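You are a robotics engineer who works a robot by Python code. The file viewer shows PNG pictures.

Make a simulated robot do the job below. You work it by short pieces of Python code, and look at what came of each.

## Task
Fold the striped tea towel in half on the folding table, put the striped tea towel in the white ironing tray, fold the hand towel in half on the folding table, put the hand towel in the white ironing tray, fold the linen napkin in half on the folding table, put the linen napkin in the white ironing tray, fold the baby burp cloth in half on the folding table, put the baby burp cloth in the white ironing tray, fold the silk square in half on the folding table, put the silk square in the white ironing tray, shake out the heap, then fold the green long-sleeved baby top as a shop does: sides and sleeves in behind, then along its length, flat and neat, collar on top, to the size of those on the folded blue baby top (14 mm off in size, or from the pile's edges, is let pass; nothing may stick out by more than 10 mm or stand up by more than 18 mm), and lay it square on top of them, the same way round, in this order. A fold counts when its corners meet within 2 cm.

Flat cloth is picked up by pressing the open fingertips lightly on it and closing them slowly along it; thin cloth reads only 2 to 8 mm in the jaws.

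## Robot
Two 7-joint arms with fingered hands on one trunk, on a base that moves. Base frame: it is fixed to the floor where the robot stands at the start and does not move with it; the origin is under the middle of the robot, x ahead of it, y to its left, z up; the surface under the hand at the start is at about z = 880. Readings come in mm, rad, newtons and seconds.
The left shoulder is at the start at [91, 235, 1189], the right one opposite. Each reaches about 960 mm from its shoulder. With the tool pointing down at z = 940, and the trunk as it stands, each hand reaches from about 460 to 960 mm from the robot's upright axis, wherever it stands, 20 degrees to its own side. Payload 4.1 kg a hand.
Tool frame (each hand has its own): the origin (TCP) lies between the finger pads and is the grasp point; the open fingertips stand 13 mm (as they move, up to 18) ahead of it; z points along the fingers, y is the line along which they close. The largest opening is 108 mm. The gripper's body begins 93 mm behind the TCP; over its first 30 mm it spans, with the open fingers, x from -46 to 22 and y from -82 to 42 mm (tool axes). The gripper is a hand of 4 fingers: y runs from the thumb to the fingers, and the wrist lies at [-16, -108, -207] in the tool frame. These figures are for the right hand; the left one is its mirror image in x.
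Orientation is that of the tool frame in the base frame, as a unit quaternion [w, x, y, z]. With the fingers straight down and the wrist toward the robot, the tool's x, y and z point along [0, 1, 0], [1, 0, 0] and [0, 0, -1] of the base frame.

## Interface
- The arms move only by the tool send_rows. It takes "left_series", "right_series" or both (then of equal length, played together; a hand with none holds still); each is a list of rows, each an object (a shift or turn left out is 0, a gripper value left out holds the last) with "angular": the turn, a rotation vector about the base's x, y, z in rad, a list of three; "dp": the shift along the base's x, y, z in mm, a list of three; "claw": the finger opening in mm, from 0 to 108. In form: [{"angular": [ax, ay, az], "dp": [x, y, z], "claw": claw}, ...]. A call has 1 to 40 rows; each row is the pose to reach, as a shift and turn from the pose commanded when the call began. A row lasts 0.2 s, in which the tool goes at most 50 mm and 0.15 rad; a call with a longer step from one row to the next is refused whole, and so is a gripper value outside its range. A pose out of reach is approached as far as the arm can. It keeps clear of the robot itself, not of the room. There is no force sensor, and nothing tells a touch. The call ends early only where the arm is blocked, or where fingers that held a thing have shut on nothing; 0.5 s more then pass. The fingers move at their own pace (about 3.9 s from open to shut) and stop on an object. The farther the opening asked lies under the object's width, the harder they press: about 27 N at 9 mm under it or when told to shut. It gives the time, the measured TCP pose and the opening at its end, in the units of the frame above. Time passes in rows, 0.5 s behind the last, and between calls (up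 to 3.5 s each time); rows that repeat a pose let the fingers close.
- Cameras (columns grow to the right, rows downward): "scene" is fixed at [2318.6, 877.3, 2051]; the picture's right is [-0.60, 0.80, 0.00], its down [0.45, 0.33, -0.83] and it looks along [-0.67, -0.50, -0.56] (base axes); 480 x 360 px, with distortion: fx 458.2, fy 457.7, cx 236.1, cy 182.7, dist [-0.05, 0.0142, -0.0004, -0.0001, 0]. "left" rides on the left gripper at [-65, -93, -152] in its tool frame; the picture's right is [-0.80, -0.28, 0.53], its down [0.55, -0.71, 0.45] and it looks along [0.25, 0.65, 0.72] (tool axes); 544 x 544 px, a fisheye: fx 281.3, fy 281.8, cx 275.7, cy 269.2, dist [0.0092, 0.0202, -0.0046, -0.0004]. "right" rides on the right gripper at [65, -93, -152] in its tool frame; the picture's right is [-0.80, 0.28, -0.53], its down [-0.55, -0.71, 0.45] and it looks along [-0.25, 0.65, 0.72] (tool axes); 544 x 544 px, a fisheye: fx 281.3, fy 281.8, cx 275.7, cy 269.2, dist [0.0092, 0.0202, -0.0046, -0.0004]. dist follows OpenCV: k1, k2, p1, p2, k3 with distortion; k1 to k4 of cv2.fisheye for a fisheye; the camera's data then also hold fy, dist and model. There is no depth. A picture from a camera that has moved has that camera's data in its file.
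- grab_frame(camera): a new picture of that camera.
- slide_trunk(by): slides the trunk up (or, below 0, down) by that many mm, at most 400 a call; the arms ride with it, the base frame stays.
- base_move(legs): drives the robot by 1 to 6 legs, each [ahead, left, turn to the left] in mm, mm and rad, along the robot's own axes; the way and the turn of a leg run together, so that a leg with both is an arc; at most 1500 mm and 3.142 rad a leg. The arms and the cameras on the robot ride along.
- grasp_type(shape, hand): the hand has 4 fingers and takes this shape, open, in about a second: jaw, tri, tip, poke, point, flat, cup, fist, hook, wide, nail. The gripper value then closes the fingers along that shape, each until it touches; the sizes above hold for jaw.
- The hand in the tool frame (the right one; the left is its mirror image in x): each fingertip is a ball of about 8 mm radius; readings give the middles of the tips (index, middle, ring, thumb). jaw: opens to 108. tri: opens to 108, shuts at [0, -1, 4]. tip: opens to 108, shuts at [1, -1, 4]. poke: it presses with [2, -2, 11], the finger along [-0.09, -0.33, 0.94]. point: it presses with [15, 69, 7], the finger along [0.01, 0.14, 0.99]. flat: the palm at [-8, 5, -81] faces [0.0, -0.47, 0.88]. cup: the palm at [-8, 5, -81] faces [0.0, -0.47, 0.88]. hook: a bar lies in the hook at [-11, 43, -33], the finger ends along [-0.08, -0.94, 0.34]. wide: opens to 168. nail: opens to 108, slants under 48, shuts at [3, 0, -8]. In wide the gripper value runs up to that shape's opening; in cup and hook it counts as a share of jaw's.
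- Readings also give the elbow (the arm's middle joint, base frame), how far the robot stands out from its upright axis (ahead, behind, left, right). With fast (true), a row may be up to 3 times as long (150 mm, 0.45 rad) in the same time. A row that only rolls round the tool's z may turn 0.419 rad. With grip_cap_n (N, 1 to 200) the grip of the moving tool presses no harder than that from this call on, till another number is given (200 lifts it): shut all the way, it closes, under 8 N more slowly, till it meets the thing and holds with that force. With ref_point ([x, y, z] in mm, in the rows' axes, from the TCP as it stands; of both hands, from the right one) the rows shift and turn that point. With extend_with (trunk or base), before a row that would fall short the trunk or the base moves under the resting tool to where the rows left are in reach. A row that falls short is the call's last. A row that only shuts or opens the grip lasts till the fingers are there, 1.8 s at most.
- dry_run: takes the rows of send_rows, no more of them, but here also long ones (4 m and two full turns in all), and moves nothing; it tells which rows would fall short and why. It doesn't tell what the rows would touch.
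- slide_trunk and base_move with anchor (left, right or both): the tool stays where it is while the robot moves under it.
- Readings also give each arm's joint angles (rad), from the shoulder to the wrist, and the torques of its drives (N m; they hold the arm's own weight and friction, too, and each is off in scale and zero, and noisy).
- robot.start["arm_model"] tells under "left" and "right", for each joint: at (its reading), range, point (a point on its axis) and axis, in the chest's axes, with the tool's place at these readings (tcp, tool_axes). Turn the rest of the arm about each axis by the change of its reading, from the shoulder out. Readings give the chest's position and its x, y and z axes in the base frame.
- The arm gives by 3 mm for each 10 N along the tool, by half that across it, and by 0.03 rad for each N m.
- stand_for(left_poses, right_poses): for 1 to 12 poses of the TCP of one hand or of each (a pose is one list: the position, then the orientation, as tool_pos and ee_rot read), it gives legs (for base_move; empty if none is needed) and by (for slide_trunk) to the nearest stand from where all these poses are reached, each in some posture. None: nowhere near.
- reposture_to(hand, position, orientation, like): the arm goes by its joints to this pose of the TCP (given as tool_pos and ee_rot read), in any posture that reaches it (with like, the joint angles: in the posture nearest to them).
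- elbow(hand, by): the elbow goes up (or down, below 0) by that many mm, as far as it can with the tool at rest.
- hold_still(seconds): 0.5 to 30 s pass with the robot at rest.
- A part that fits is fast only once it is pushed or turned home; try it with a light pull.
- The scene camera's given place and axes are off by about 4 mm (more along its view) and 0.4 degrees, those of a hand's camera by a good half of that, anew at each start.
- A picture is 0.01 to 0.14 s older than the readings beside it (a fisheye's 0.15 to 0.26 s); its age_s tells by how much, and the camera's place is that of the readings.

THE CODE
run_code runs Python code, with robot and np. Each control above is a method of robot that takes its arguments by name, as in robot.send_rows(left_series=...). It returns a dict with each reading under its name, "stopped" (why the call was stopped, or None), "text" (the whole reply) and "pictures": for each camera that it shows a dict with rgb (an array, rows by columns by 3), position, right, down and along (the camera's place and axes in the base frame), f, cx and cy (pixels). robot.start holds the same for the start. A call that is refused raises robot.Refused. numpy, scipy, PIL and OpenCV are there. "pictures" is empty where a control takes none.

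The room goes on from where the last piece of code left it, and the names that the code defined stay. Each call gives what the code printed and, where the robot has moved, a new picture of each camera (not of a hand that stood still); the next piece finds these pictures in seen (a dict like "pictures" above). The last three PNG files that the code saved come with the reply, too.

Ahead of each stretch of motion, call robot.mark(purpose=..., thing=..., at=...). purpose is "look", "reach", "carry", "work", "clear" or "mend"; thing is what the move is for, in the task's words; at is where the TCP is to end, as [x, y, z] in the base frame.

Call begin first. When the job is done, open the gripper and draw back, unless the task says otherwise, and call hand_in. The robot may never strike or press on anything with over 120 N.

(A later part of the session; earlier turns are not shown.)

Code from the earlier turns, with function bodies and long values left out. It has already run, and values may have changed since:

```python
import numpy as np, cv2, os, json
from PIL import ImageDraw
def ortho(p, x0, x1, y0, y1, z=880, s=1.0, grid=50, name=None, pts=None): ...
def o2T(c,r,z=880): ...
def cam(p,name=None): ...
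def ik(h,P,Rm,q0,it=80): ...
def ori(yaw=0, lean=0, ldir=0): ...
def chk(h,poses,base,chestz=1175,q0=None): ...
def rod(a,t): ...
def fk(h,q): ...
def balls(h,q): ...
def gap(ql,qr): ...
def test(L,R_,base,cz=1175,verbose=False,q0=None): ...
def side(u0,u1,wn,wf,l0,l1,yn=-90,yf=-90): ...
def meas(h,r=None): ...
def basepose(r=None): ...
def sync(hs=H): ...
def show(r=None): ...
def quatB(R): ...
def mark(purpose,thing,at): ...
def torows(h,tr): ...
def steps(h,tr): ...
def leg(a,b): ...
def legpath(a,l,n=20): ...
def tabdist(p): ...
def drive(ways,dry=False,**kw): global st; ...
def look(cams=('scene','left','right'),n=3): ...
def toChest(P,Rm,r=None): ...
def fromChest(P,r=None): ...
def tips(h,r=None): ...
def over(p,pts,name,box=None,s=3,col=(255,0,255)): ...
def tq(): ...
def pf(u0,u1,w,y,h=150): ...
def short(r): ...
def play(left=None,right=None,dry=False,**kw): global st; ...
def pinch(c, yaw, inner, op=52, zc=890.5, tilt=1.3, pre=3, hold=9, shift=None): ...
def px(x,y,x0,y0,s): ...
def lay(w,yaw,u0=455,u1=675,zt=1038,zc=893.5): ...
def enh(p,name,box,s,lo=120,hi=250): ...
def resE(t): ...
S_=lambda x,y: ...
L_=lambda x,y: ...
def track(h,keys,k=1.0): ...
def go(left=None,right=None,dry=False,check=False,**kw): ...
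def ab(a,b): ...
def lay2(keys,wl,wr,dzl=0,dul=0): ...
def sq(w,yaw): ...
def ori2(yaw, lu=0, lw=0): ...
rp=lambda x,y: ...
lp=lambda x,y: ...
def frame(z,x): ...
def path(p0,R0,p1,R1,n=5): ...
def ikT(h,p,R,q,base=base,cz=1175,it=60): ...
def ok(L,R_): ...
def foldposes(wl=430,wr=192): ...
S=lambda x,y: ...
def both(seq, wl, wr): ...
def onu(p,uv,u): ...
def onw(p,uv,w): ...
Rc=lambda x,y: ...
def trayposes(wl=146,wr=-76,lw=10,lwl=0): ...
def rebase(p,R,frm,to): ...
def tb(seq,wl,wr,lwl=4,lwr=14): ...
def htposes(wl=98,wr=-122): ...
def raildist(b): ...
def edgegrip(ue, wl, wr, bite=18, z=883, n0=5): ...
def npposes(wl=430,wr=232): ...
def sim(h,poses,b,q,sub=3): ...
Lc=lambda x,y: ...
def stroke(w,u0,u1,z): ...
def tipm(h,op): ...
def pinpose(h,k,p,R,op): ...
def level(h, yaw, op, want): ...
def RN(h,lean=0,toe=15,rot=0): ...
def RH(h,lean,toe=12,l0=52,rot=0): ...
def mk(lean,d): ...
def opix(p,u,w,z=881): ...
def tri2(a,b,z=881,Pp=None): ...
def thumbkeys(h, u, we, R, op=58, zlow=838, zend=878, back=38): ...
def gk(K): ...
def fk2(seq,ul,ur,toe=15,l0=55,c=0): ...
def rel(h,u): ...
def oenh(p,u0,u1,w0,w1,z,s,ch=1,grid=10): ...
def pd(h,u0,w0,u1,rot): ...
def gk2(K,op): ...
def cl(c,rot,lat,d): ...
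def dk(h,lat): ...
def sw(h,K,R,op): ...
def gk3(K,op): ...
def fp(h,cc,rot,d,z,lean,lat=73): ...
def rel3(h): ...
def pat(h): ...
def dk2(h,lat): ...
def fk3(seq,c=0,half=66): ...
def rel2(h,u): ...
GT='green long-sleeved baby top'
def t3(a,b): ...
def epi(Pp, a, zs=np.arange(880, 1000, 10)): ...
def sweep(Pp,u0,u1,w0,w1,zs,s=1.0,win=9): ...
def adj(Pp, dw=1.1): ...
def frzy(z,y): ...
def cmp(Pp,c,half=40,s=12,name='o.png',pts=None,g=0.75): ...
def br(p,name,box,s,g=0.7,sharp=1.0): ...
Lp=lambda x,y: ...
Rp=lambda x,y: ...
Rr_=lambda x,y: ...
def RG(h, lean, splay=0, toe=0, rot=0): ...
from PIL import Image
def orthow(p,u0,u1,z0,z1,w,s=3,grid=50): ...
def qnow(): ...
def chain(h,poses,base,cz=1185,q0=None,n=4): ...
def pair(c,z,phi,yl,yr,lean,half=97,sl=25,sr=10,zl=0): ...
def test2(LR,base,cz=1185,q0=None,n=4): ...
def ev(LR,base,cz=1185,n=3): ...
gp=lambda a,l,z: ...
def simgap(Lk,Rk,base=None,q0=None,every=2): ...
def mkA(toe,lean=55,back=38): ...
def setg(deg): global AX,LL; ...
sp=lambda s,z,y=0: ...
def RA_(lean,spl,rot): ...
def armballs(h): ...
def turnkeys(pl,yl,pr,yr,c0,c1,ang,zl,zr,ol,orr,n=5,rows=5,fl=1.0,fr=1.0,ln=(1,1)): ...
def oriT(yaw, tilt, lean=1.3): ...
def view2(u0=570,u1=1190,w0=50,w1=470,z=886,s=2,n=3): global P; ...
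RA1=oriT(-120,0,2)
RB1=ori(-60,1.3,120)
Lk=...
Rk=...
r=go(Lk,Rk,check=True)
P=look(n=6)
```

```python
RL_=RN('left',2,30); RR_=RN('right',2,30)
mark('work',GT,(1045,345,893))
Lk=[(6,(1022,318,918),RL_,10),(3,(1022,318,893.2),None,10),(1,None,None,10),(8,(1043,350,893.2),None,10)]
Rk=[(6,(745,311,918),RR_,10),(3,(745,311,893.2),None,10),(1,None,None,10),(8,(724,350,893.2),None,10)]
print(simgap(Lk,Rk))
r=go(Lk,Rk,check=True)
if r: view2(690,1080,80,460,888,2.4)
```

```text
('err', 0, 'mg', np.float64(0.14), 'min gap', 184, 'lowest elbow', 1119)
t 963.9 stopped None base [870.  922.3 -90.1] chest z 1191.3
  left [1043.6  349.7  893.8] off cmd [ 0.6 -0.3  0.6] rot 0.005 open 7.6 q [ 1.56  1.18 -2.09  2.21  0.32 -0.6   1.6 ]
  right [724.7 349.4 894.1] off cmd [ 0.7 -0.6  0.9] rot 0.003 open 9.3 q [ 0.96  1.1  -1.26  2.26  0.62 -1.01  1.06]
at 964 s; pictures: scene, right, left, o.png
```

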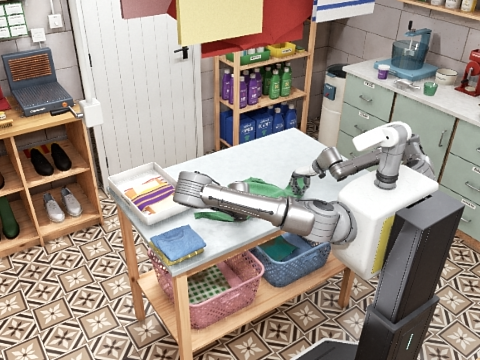

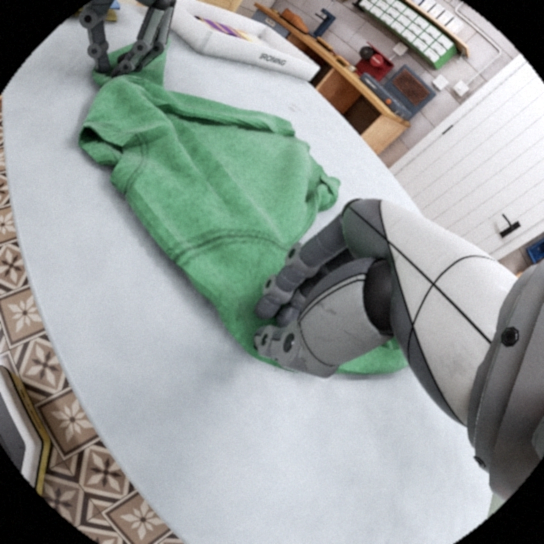

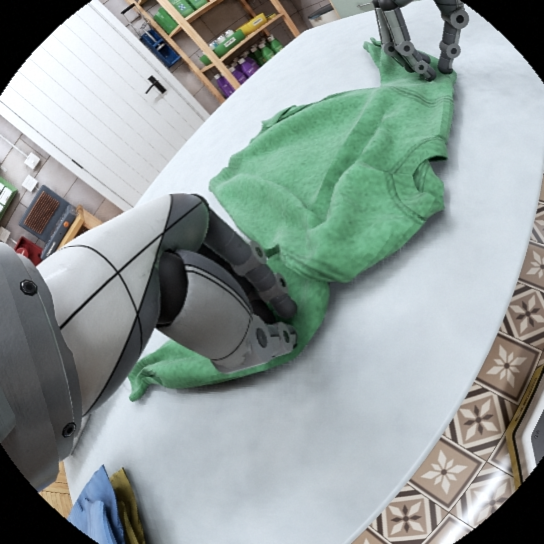

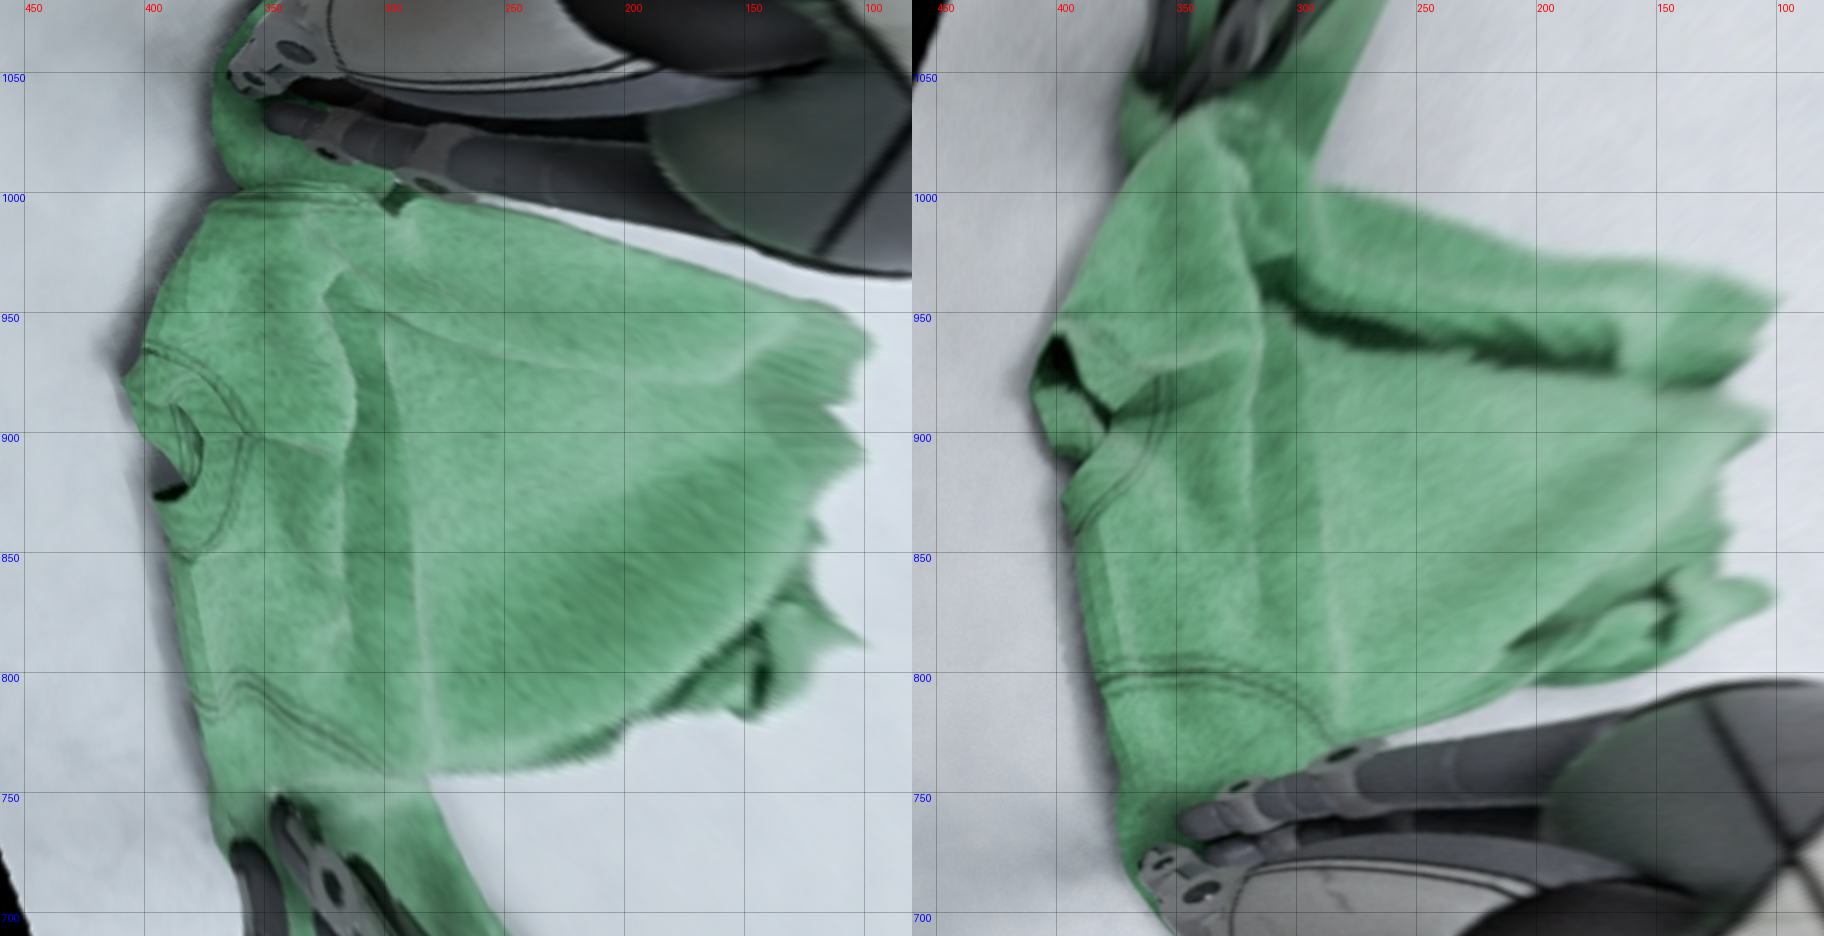

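```python
Lk=[(7,(1060,372,893.2),RN('left',2,42),10)]
Rk=[(7,(717,376,893.2),None,10)]
r=go(Lk,Rk,check=True)
if r: view2(690,1080,100,480,888,2.4)
```

```text
t 965.6 stopped None base [870.  922.3 -90.1] chest z 1191.3
  left [1060.2  371.7  893.9] off cmd [ 0.2 -0.3  0.7] rot 0.009 open 7.6 q [ 1.58  1.26 -2.15  2.21  0.28 -0.4   1.42]
  right [717.5 375.4 894.1] off cmd [ 0.5 -0.6  0.9] rot 0.003 open 9.2 q [ 0.92  1.14 -1.26  2.33  0.58 -1.03  1.08]
at 966 s; pictures: scene, right, left, o.png
```

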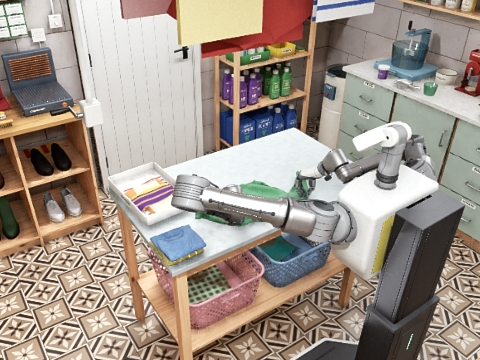

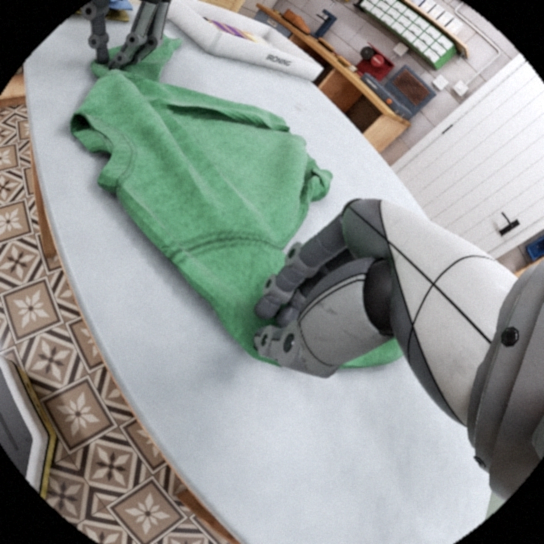

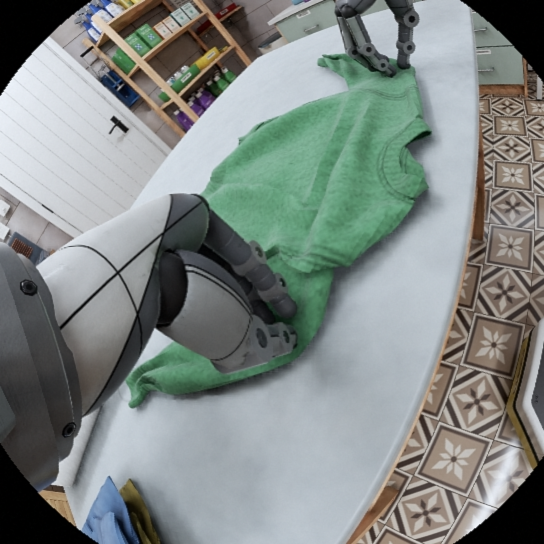

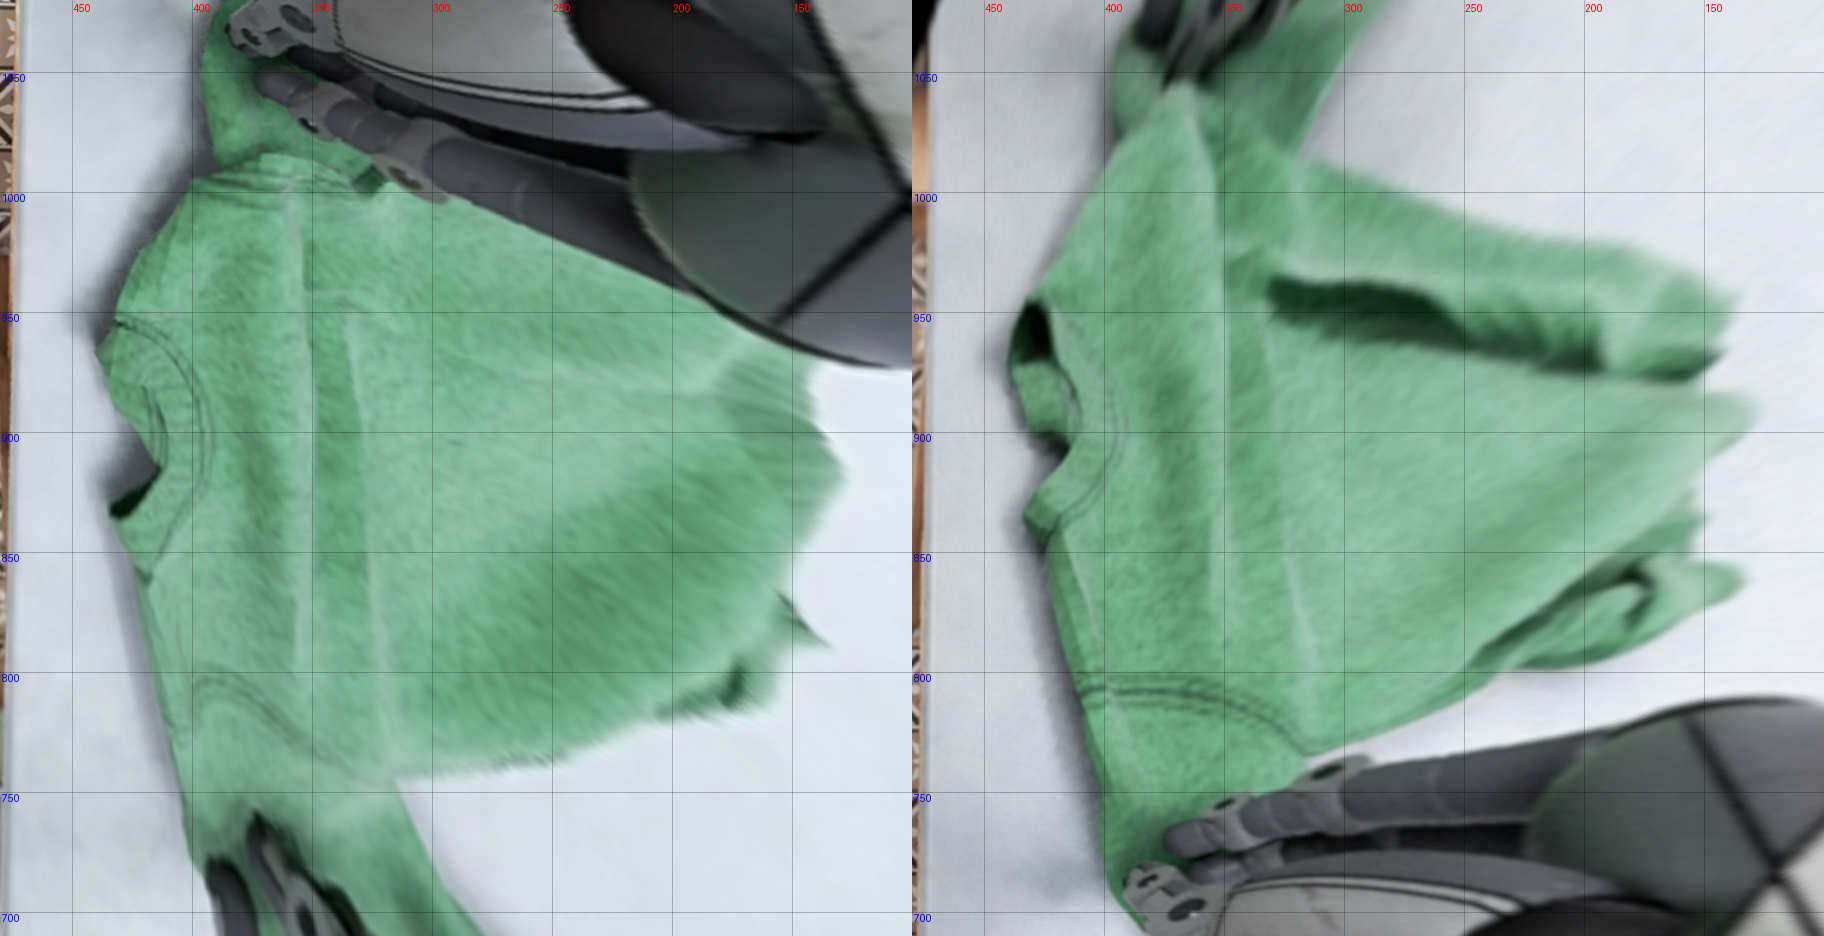

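```python
P=look(n=6)
def crop(k,x0,y0,w,h,s,g=0.8):
    a=P[k]['rgb'][y0:y0+h,x0:x0+w]; return np.array(Image.fromarray(((np.clip(a,0,255)/255.)**g*255).astype(np.uint8)).resize((int(w*s),int(h*s)),Image.BICUBIC))
Image.fromarray(crop('left',230,90,230,240,5.5)).save('l.png')
Image.fromarray(crop('right',50,40,200,200,6)).save('r.png')
Image.fromarray(crop('scene',200,150,130,90,11)).save('s.png')
```

```text
at 966 s; pictures: l.png, r.png, s.png
```

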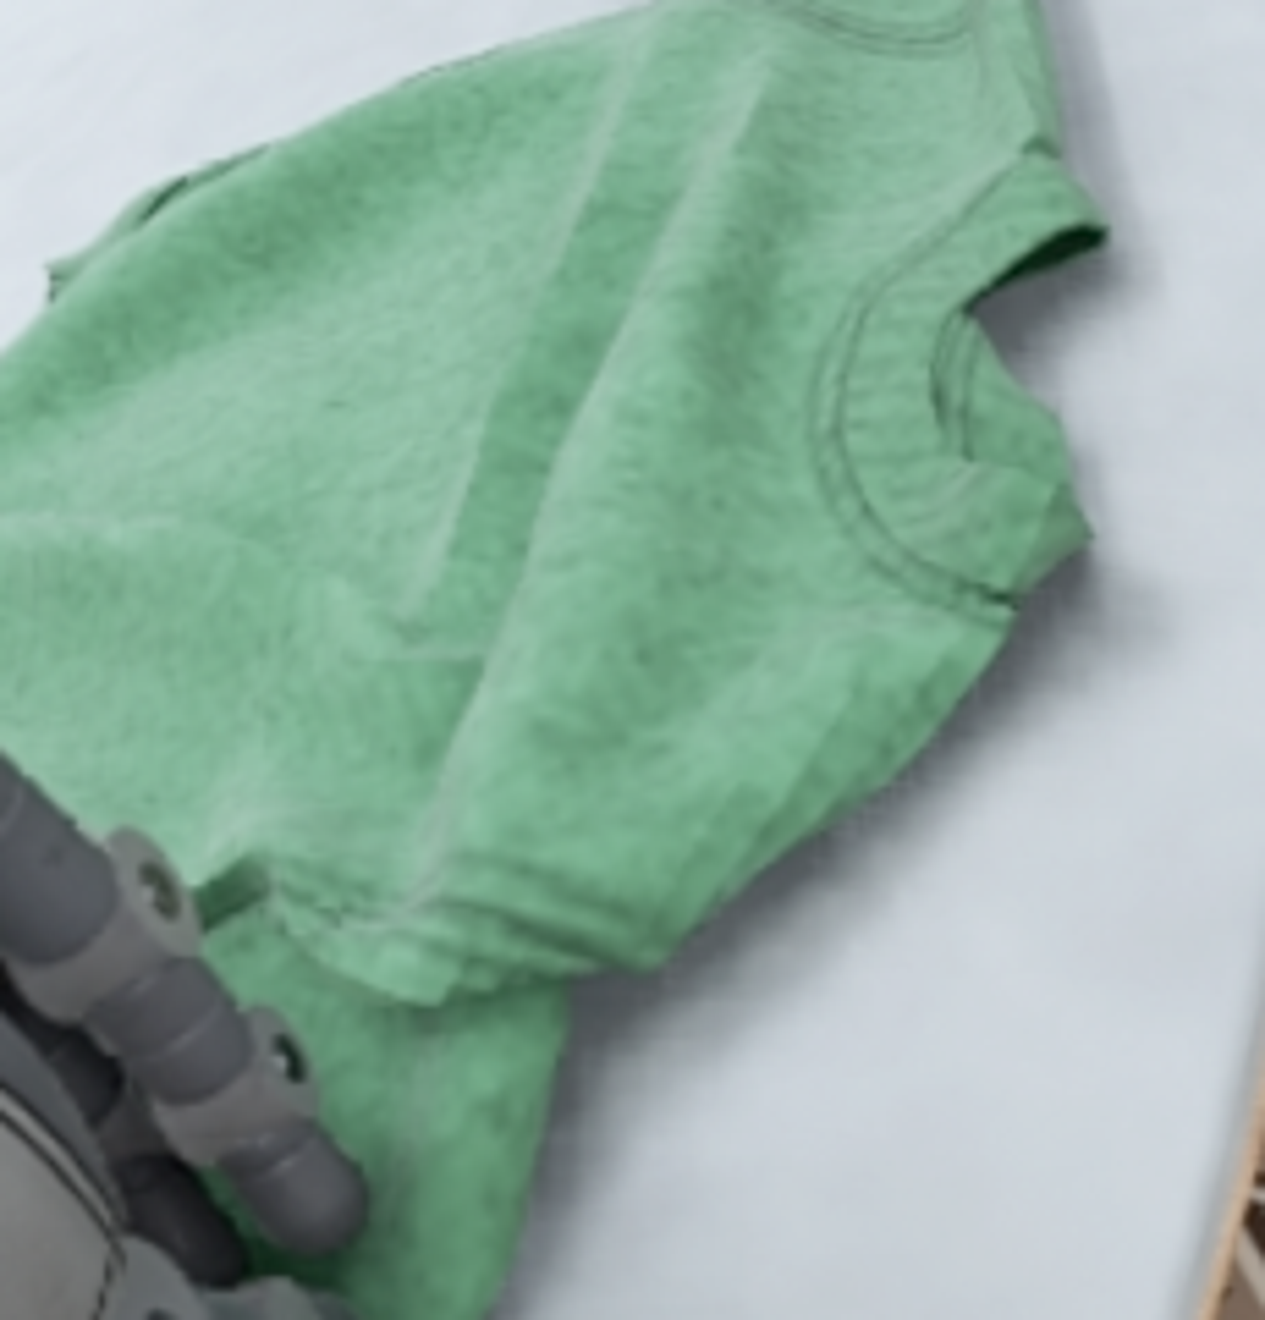

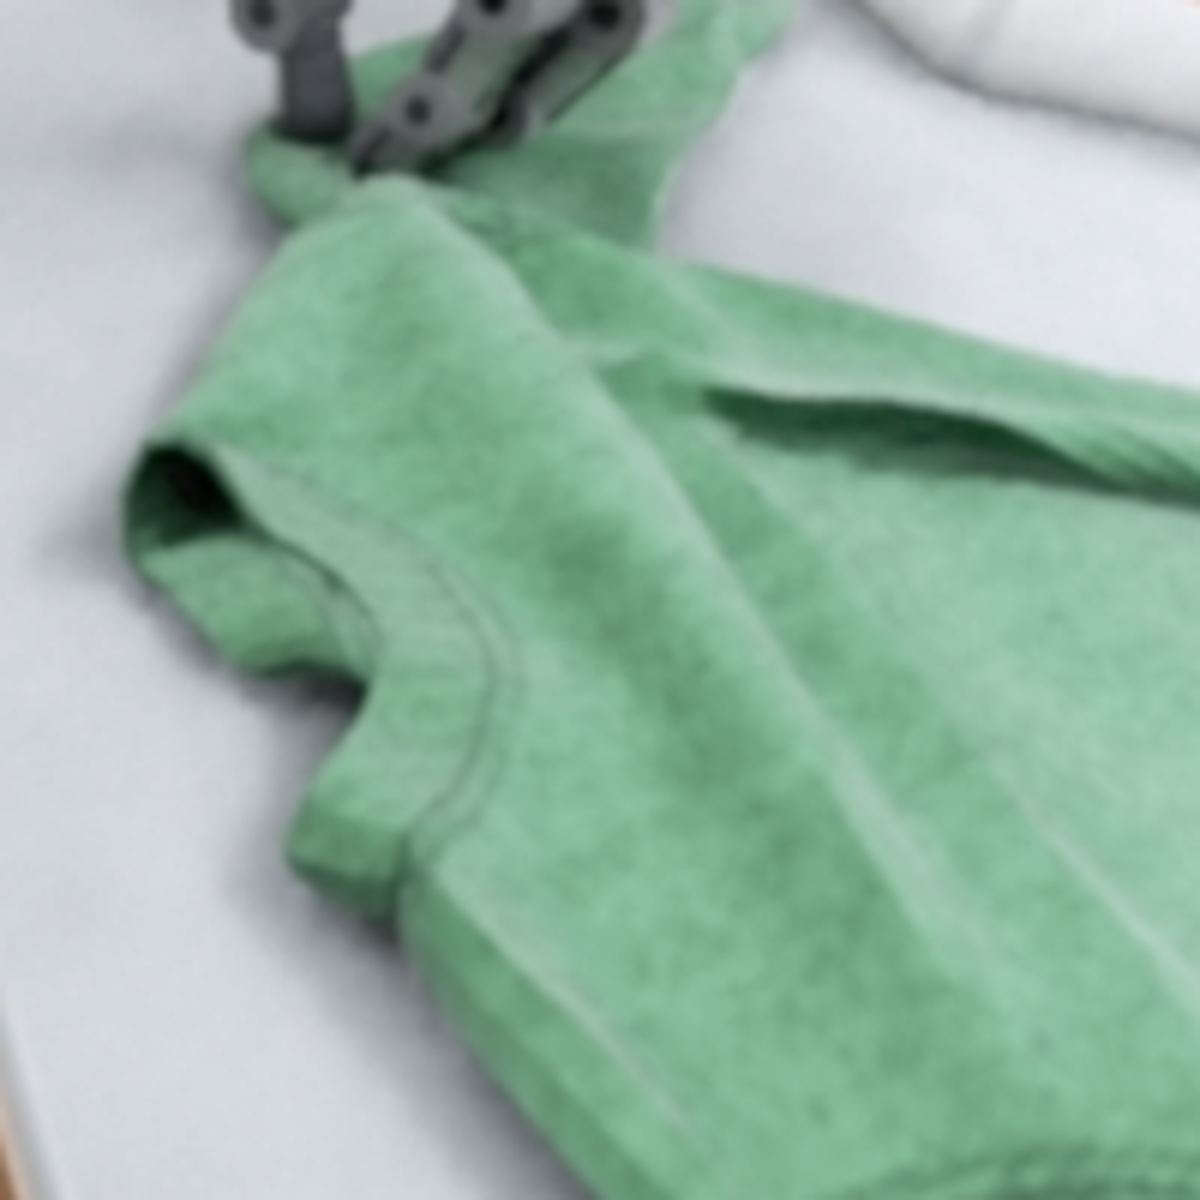

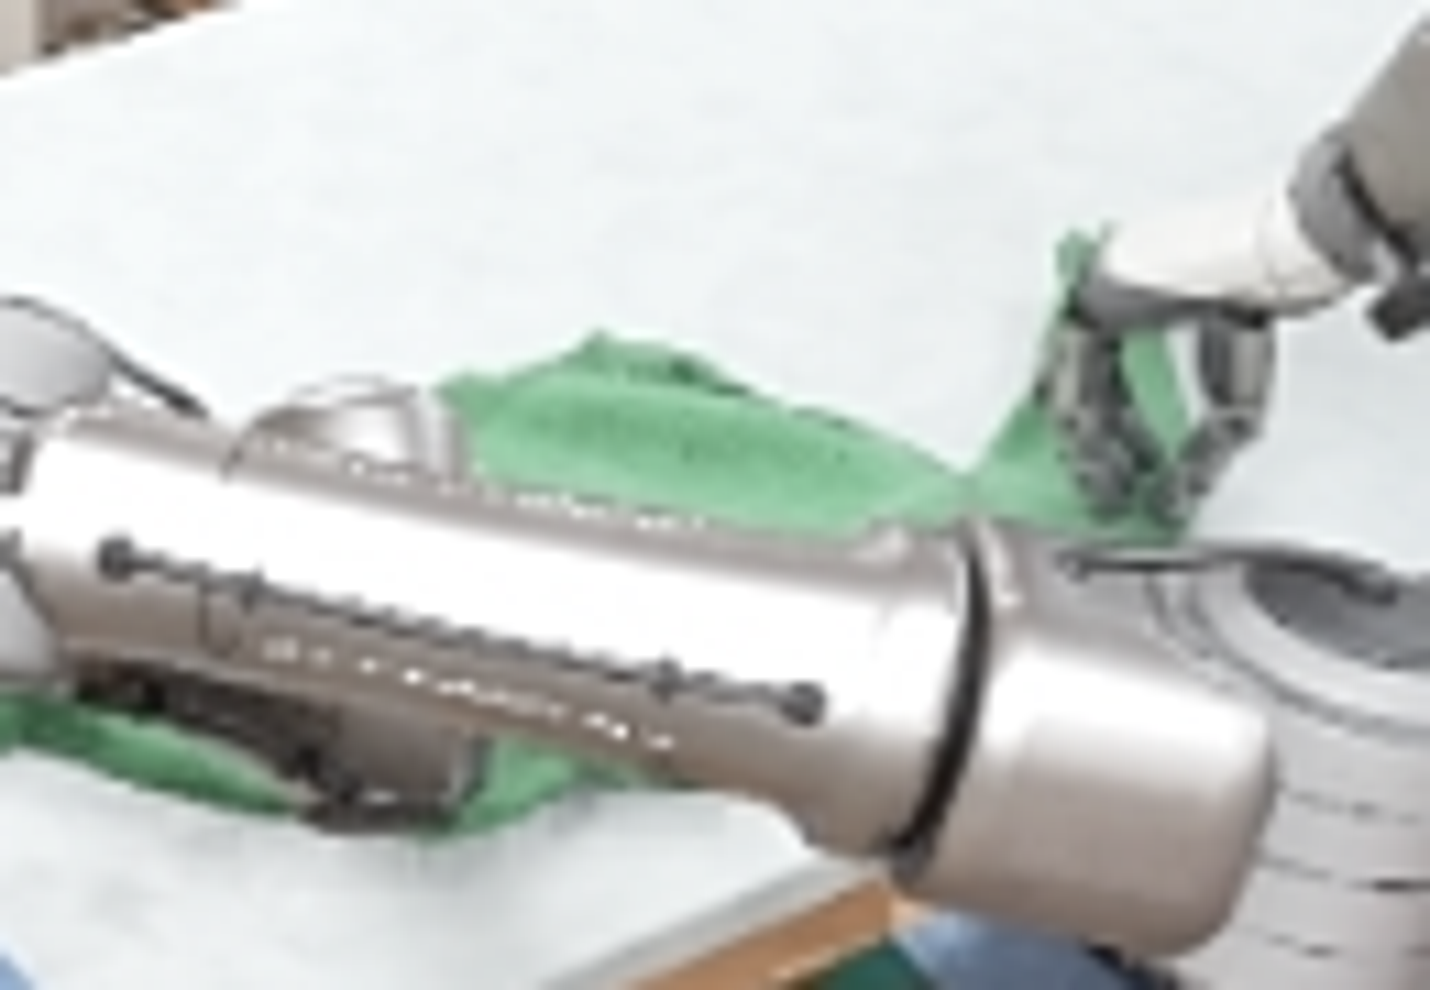

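```python
Lk=[(6,(1074,376,893.2),RN('left',2,46),10)]
r=go(Lk,None,check=True)
if r:
    view2(690,1100,100,480,888,2.4,n=5)
    Image.fromarray(crop('left',230,90,230,240,5)).save('l.png')
```

```text
t 967.3 stopped None base [870.  922.3 -90.1] chest z 1191.3
  left [1073.7  375.6  893.9] off cmd [-0.3 -0.4  0.7] rot 0.004 open 7.7 q [ 1.61  1.29 -2.2   2.19  0.3  -0.3   1.34]
  right [717.3 375.9 894.2] off cmd [ 0.3 -0.1  1. ] rot 0.003 open 9.2 q [ 0.92  1.14 -1.26  2.34  0.58 -1.03  1.08]
at 967 s; pictures: scene, left, o.png, l.png
```

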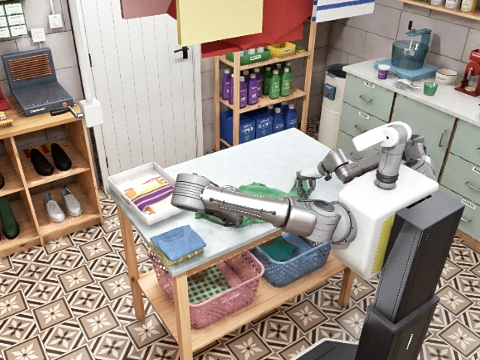

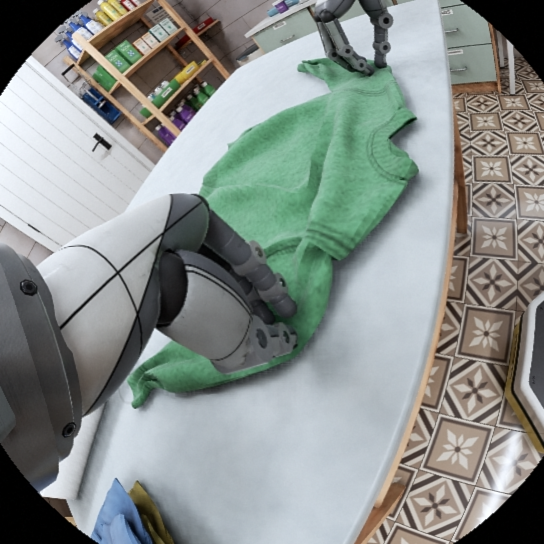

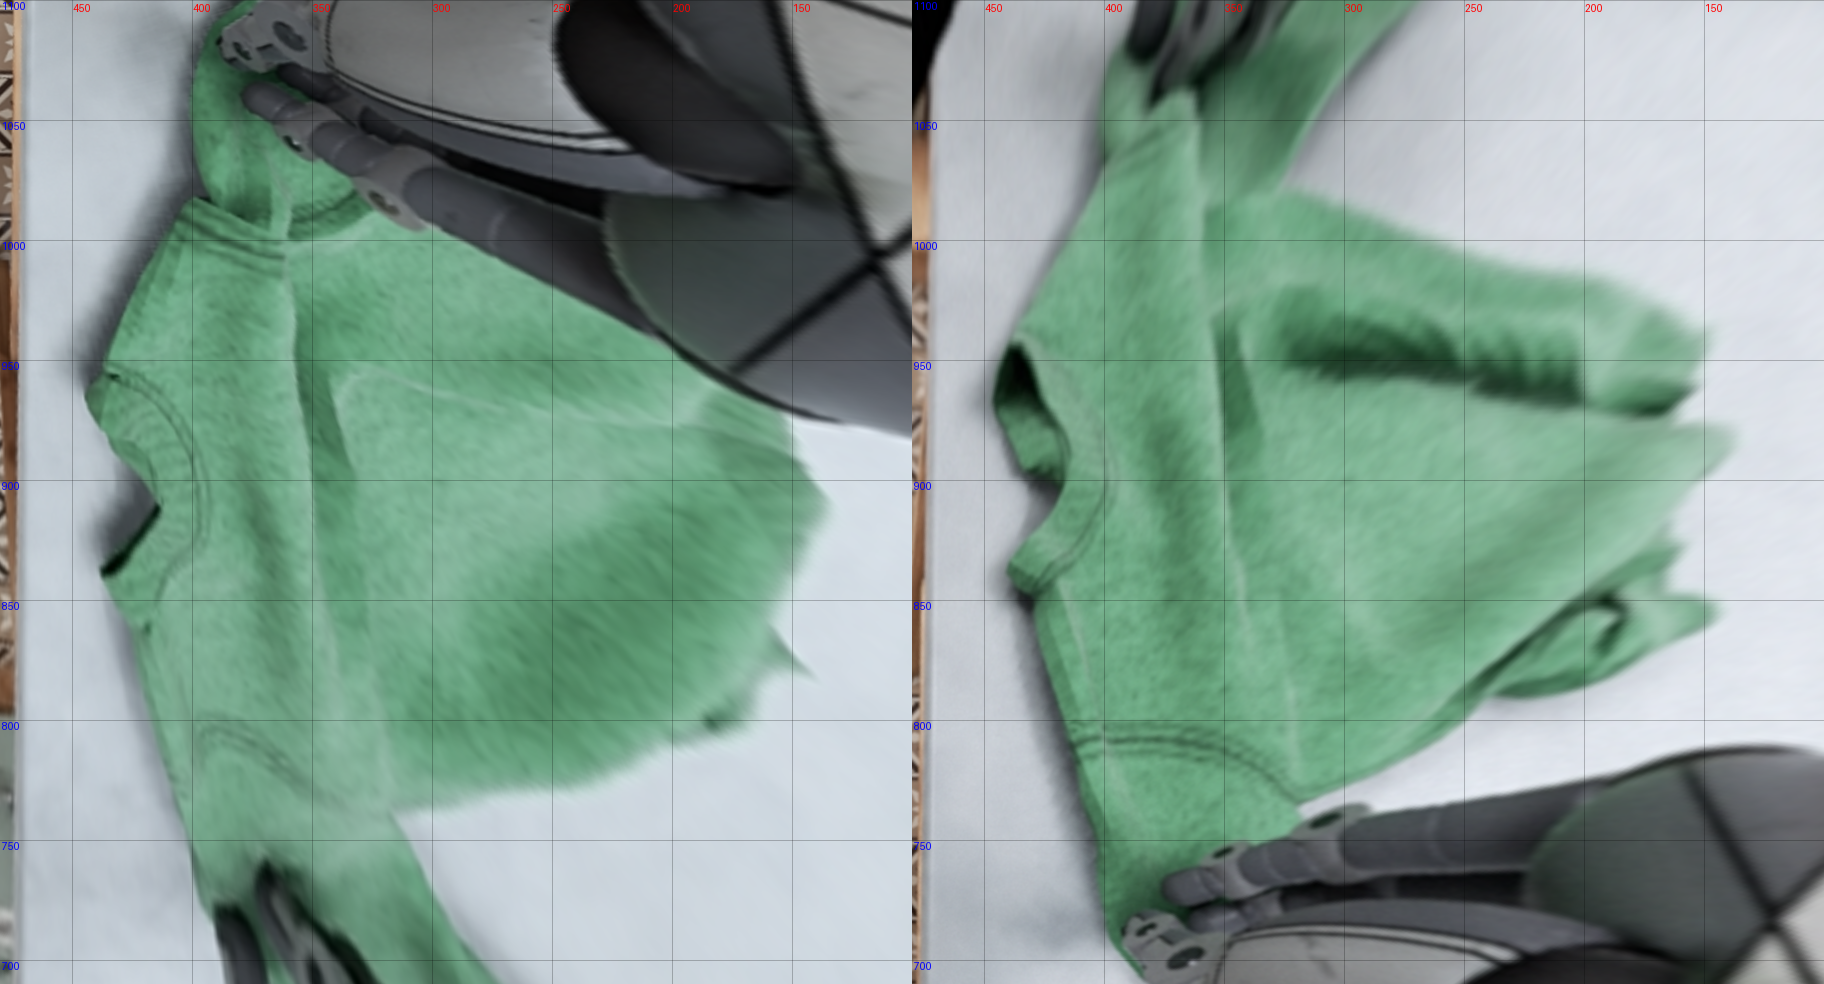

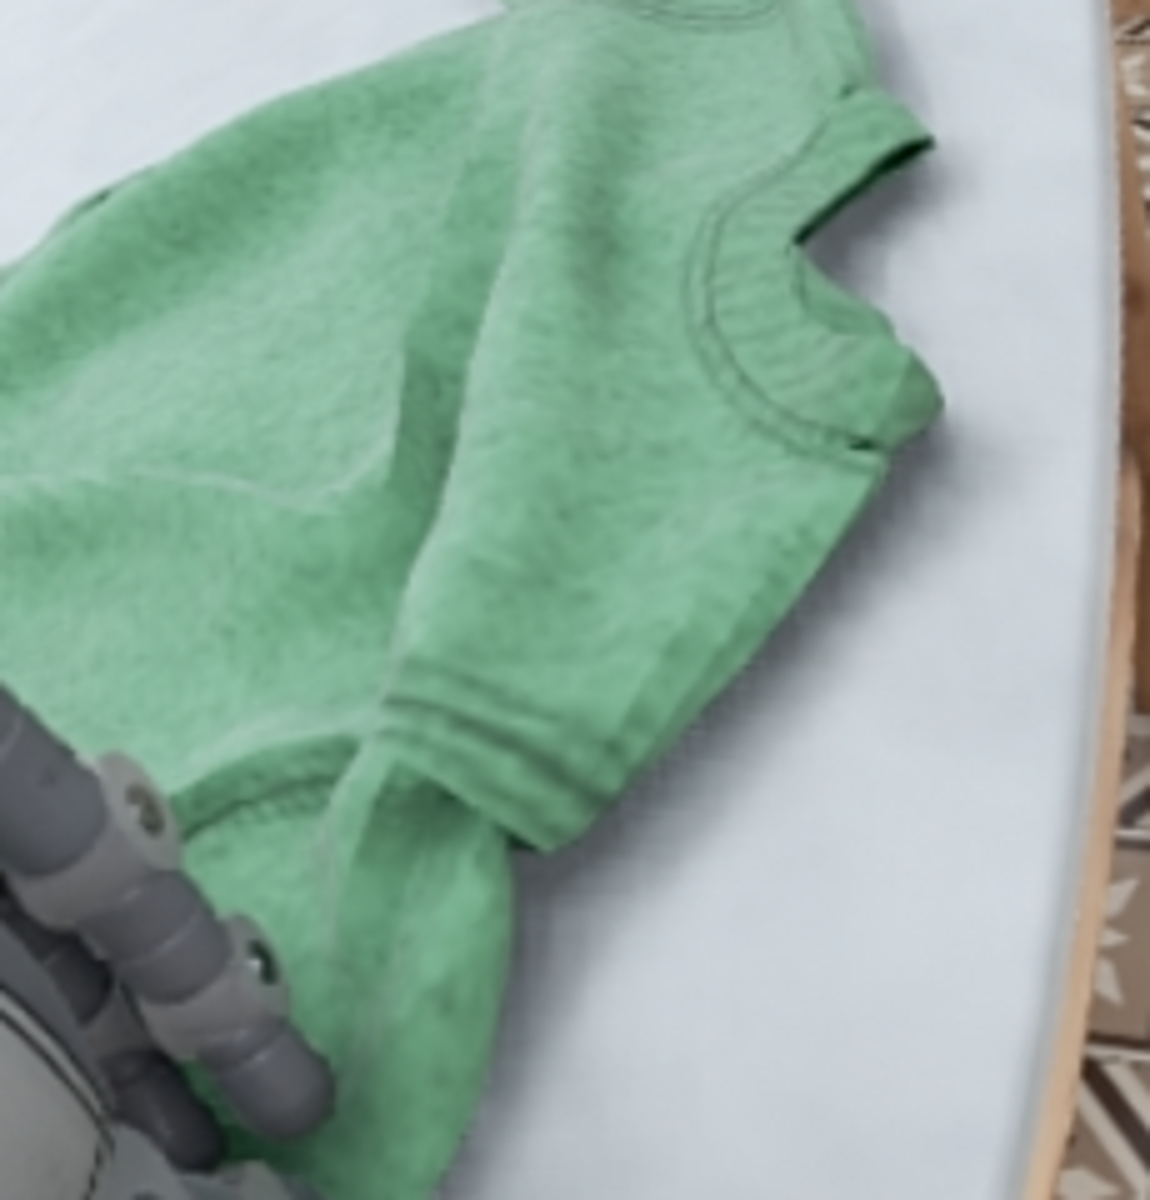

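```python
mark('clear',GT,(1050,300,1030))
Lk=[(2,(1070,375,894),None,10),(3,(1070,375,925),None,14),(9,(1065,300,1030),RN('left',3,60),40)]
Rk=[(2,(720,376,894),None,10),(3,(720,376,925),None,14),(9,(725,300,1030),RN('right',3,60),40)]
r=go(Lk,Rk,check=True)
if r: view2(600,1200,100,480,888,2.2,n=4)
```

```text
t 970.6 stopped None base [870.  922.3 -90.1] chest z 1190.7
  left [1065.4  299.3 1029.5] off cmd [ 0.4 -0.7 -0.5] rot 0.003 open 37.9 q [ 2.13  1.13 -2.56  1.86  0.18  0.33  1.58]
  right [ 725.8  299.9 1029.4] off cmd [ 0.8 -0.1 -0.6] rot 0.004 open 41.3 q [ 1.34  1.19 -1.21  2.06  1.57 -0.83  0.13]
at 971 s; pictures: scene, right, left, o.png
```

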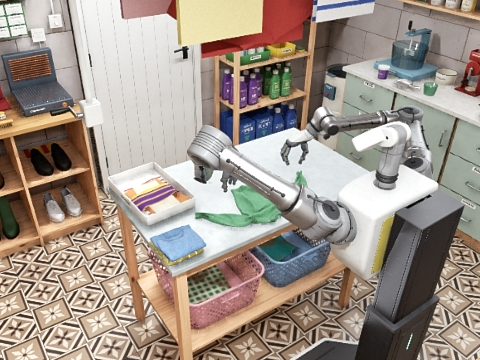

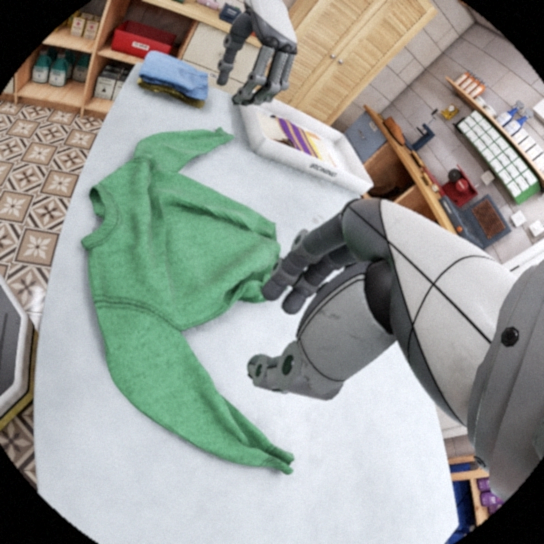

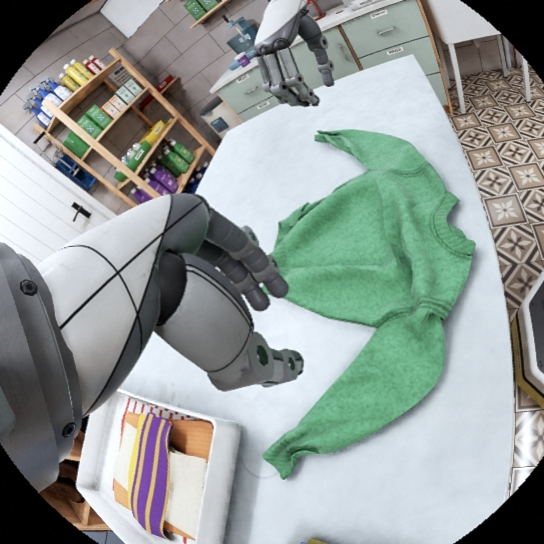

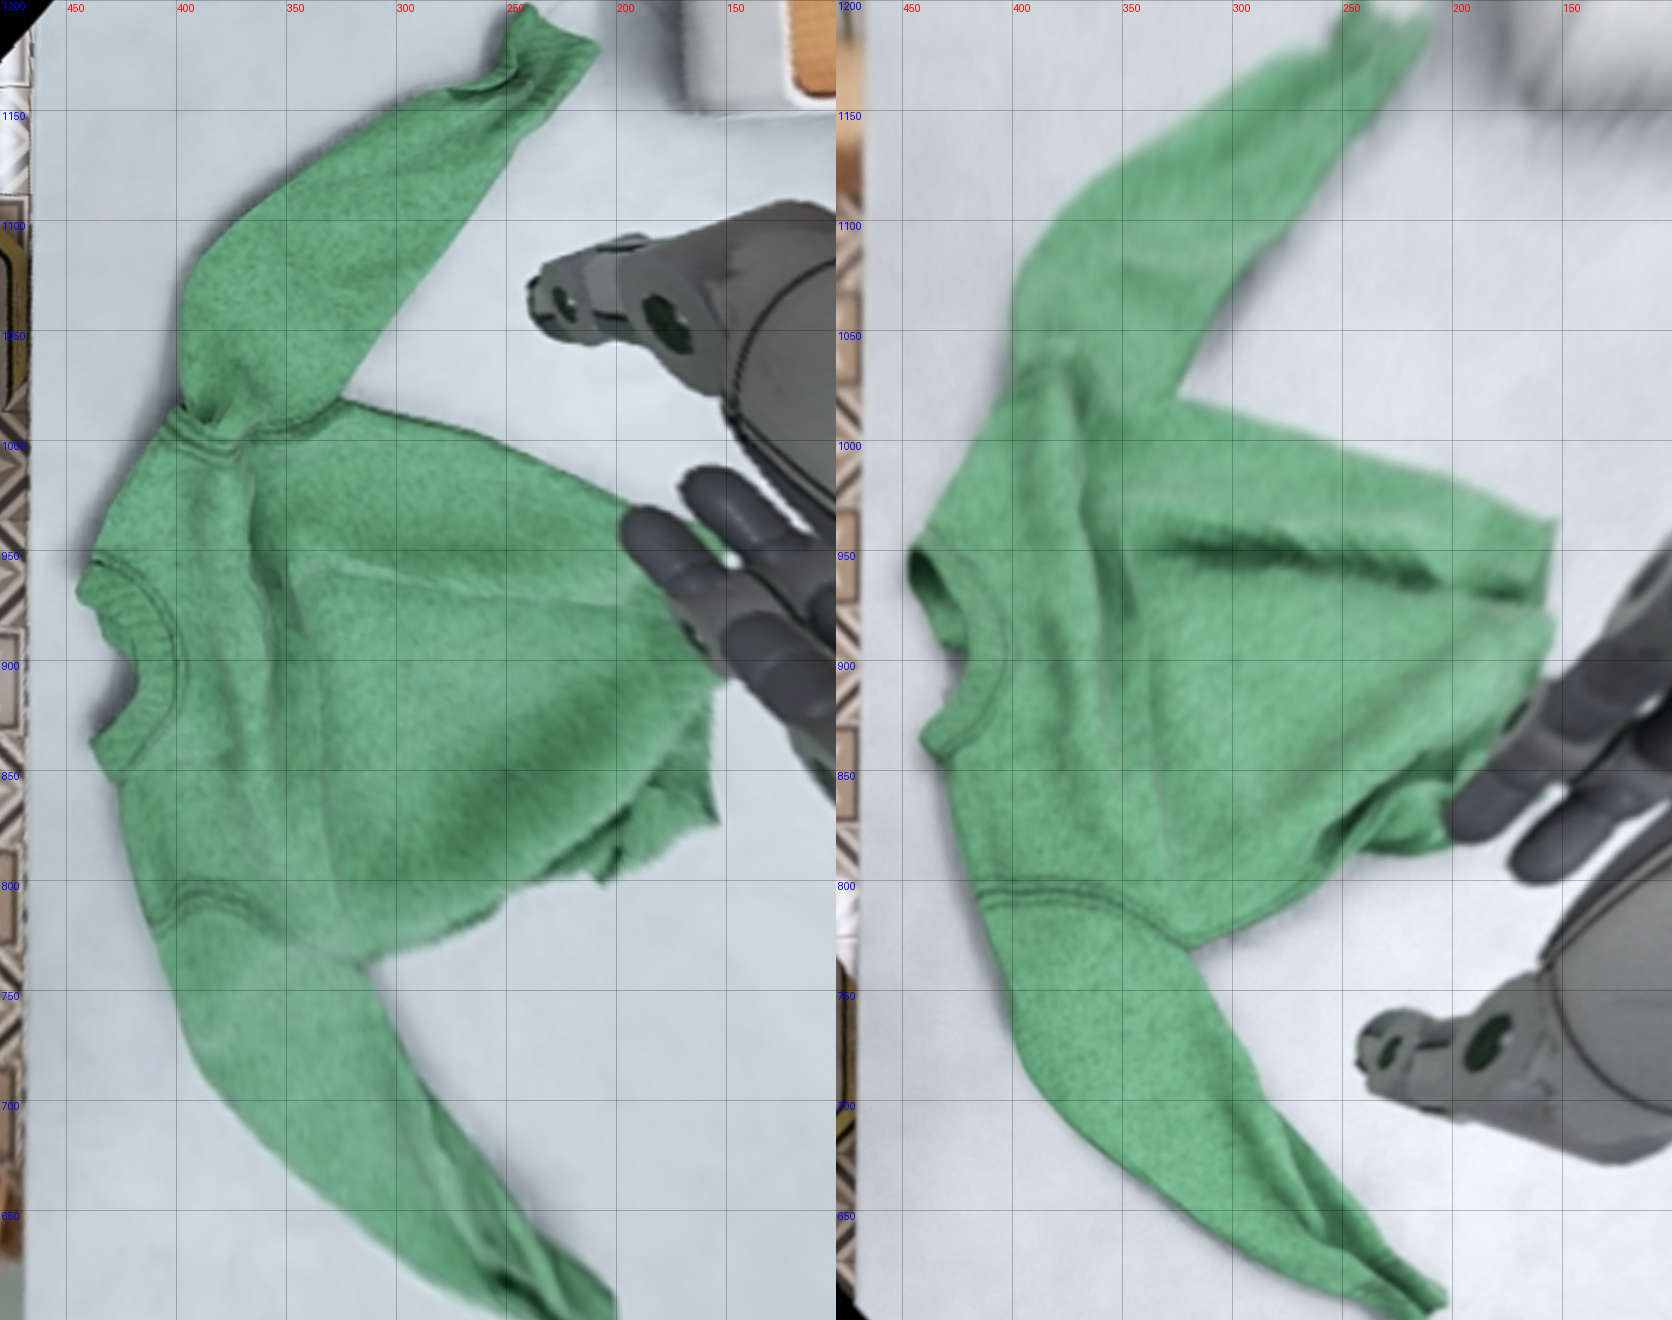

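```python
from scipy import ndimage as ndi
def hmap(P,u0,u1,w0,w1,z0=880,z1=935,s=1.5,win=7,cams=('left','right'),name='h.png',show_s=3,dw=(1,-1)):
    zs=np.arange(z0,z1+.1,1.0); C=[]
    for z in zs:
        f=[]
        for k,d in zip(cams,dw):
            im=ortho(P[k],u0,u1,w0-d,w1-d,z,s,grid=0).astype(np.float32); g=np.log(im[...,1]+8)
            g=ndi.gaussian_filter(g,1.0*s)-ndi.gaussian_filter(g,4*s); f.append(g)
        a,b=f; G=lambda x: ndi.gaussian_filter(x,win*s/1.5)
        C.append(G(a*b)/np.sqrt(G(a*a)*G(b*b)+1e-9))
    C=np.array(C); Cs=ndi.gaussian_filter(C,(1,2*s,2*s)); Hh=zs[Cs.argmax(0)]; Q=Cs.max(0)
    col=cv2.applyColorMap(np.clip((Hh-z0)/(z1-z0)*255,0,255).astype(np.uint8),cv2.COLORMAP_JET)[...,::-1].copy(); col[Q<0.3]=0
    k=show_s/s; I=Image.fromarray(cv2.resize(col,None,fx=k,fy=k,interpolation=cv2.INTER_NEAREST)); D=ImageDraw.Draw(I)
    for u in range(int(np.ceil(u0/20))*20,int(u1),20):
        for w in range(int(np.ceil(w0/20))*20,int(w1),20):
            i,j=int((u1-u)*s),int((w1-w)*s)
            if 0<=i<Hh.shape[0] and 0<=j<Hh.shape[1] and Q[i,j]>0.3: D.text((j*k-6,i*k-5),str(int(Hh[i,j]-880)),fill=(255,255,255))
        D.text((1,(u1-u)*show_s-5),str(u),fill=(255,255,0))
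    for w in range(int(np.ceil(w0/20))*20,int(w1),20): D.text(((w1-w)*show_s-8,1),str(w),fill=(255,255,0))
    I.save(name); return Hh,Q
from PIL import ImageDraw
P=look(n=8)
Hh,Q=hmap(P,720,1080,130,470)
```

```text
at 971 s; pictures: h.png
```

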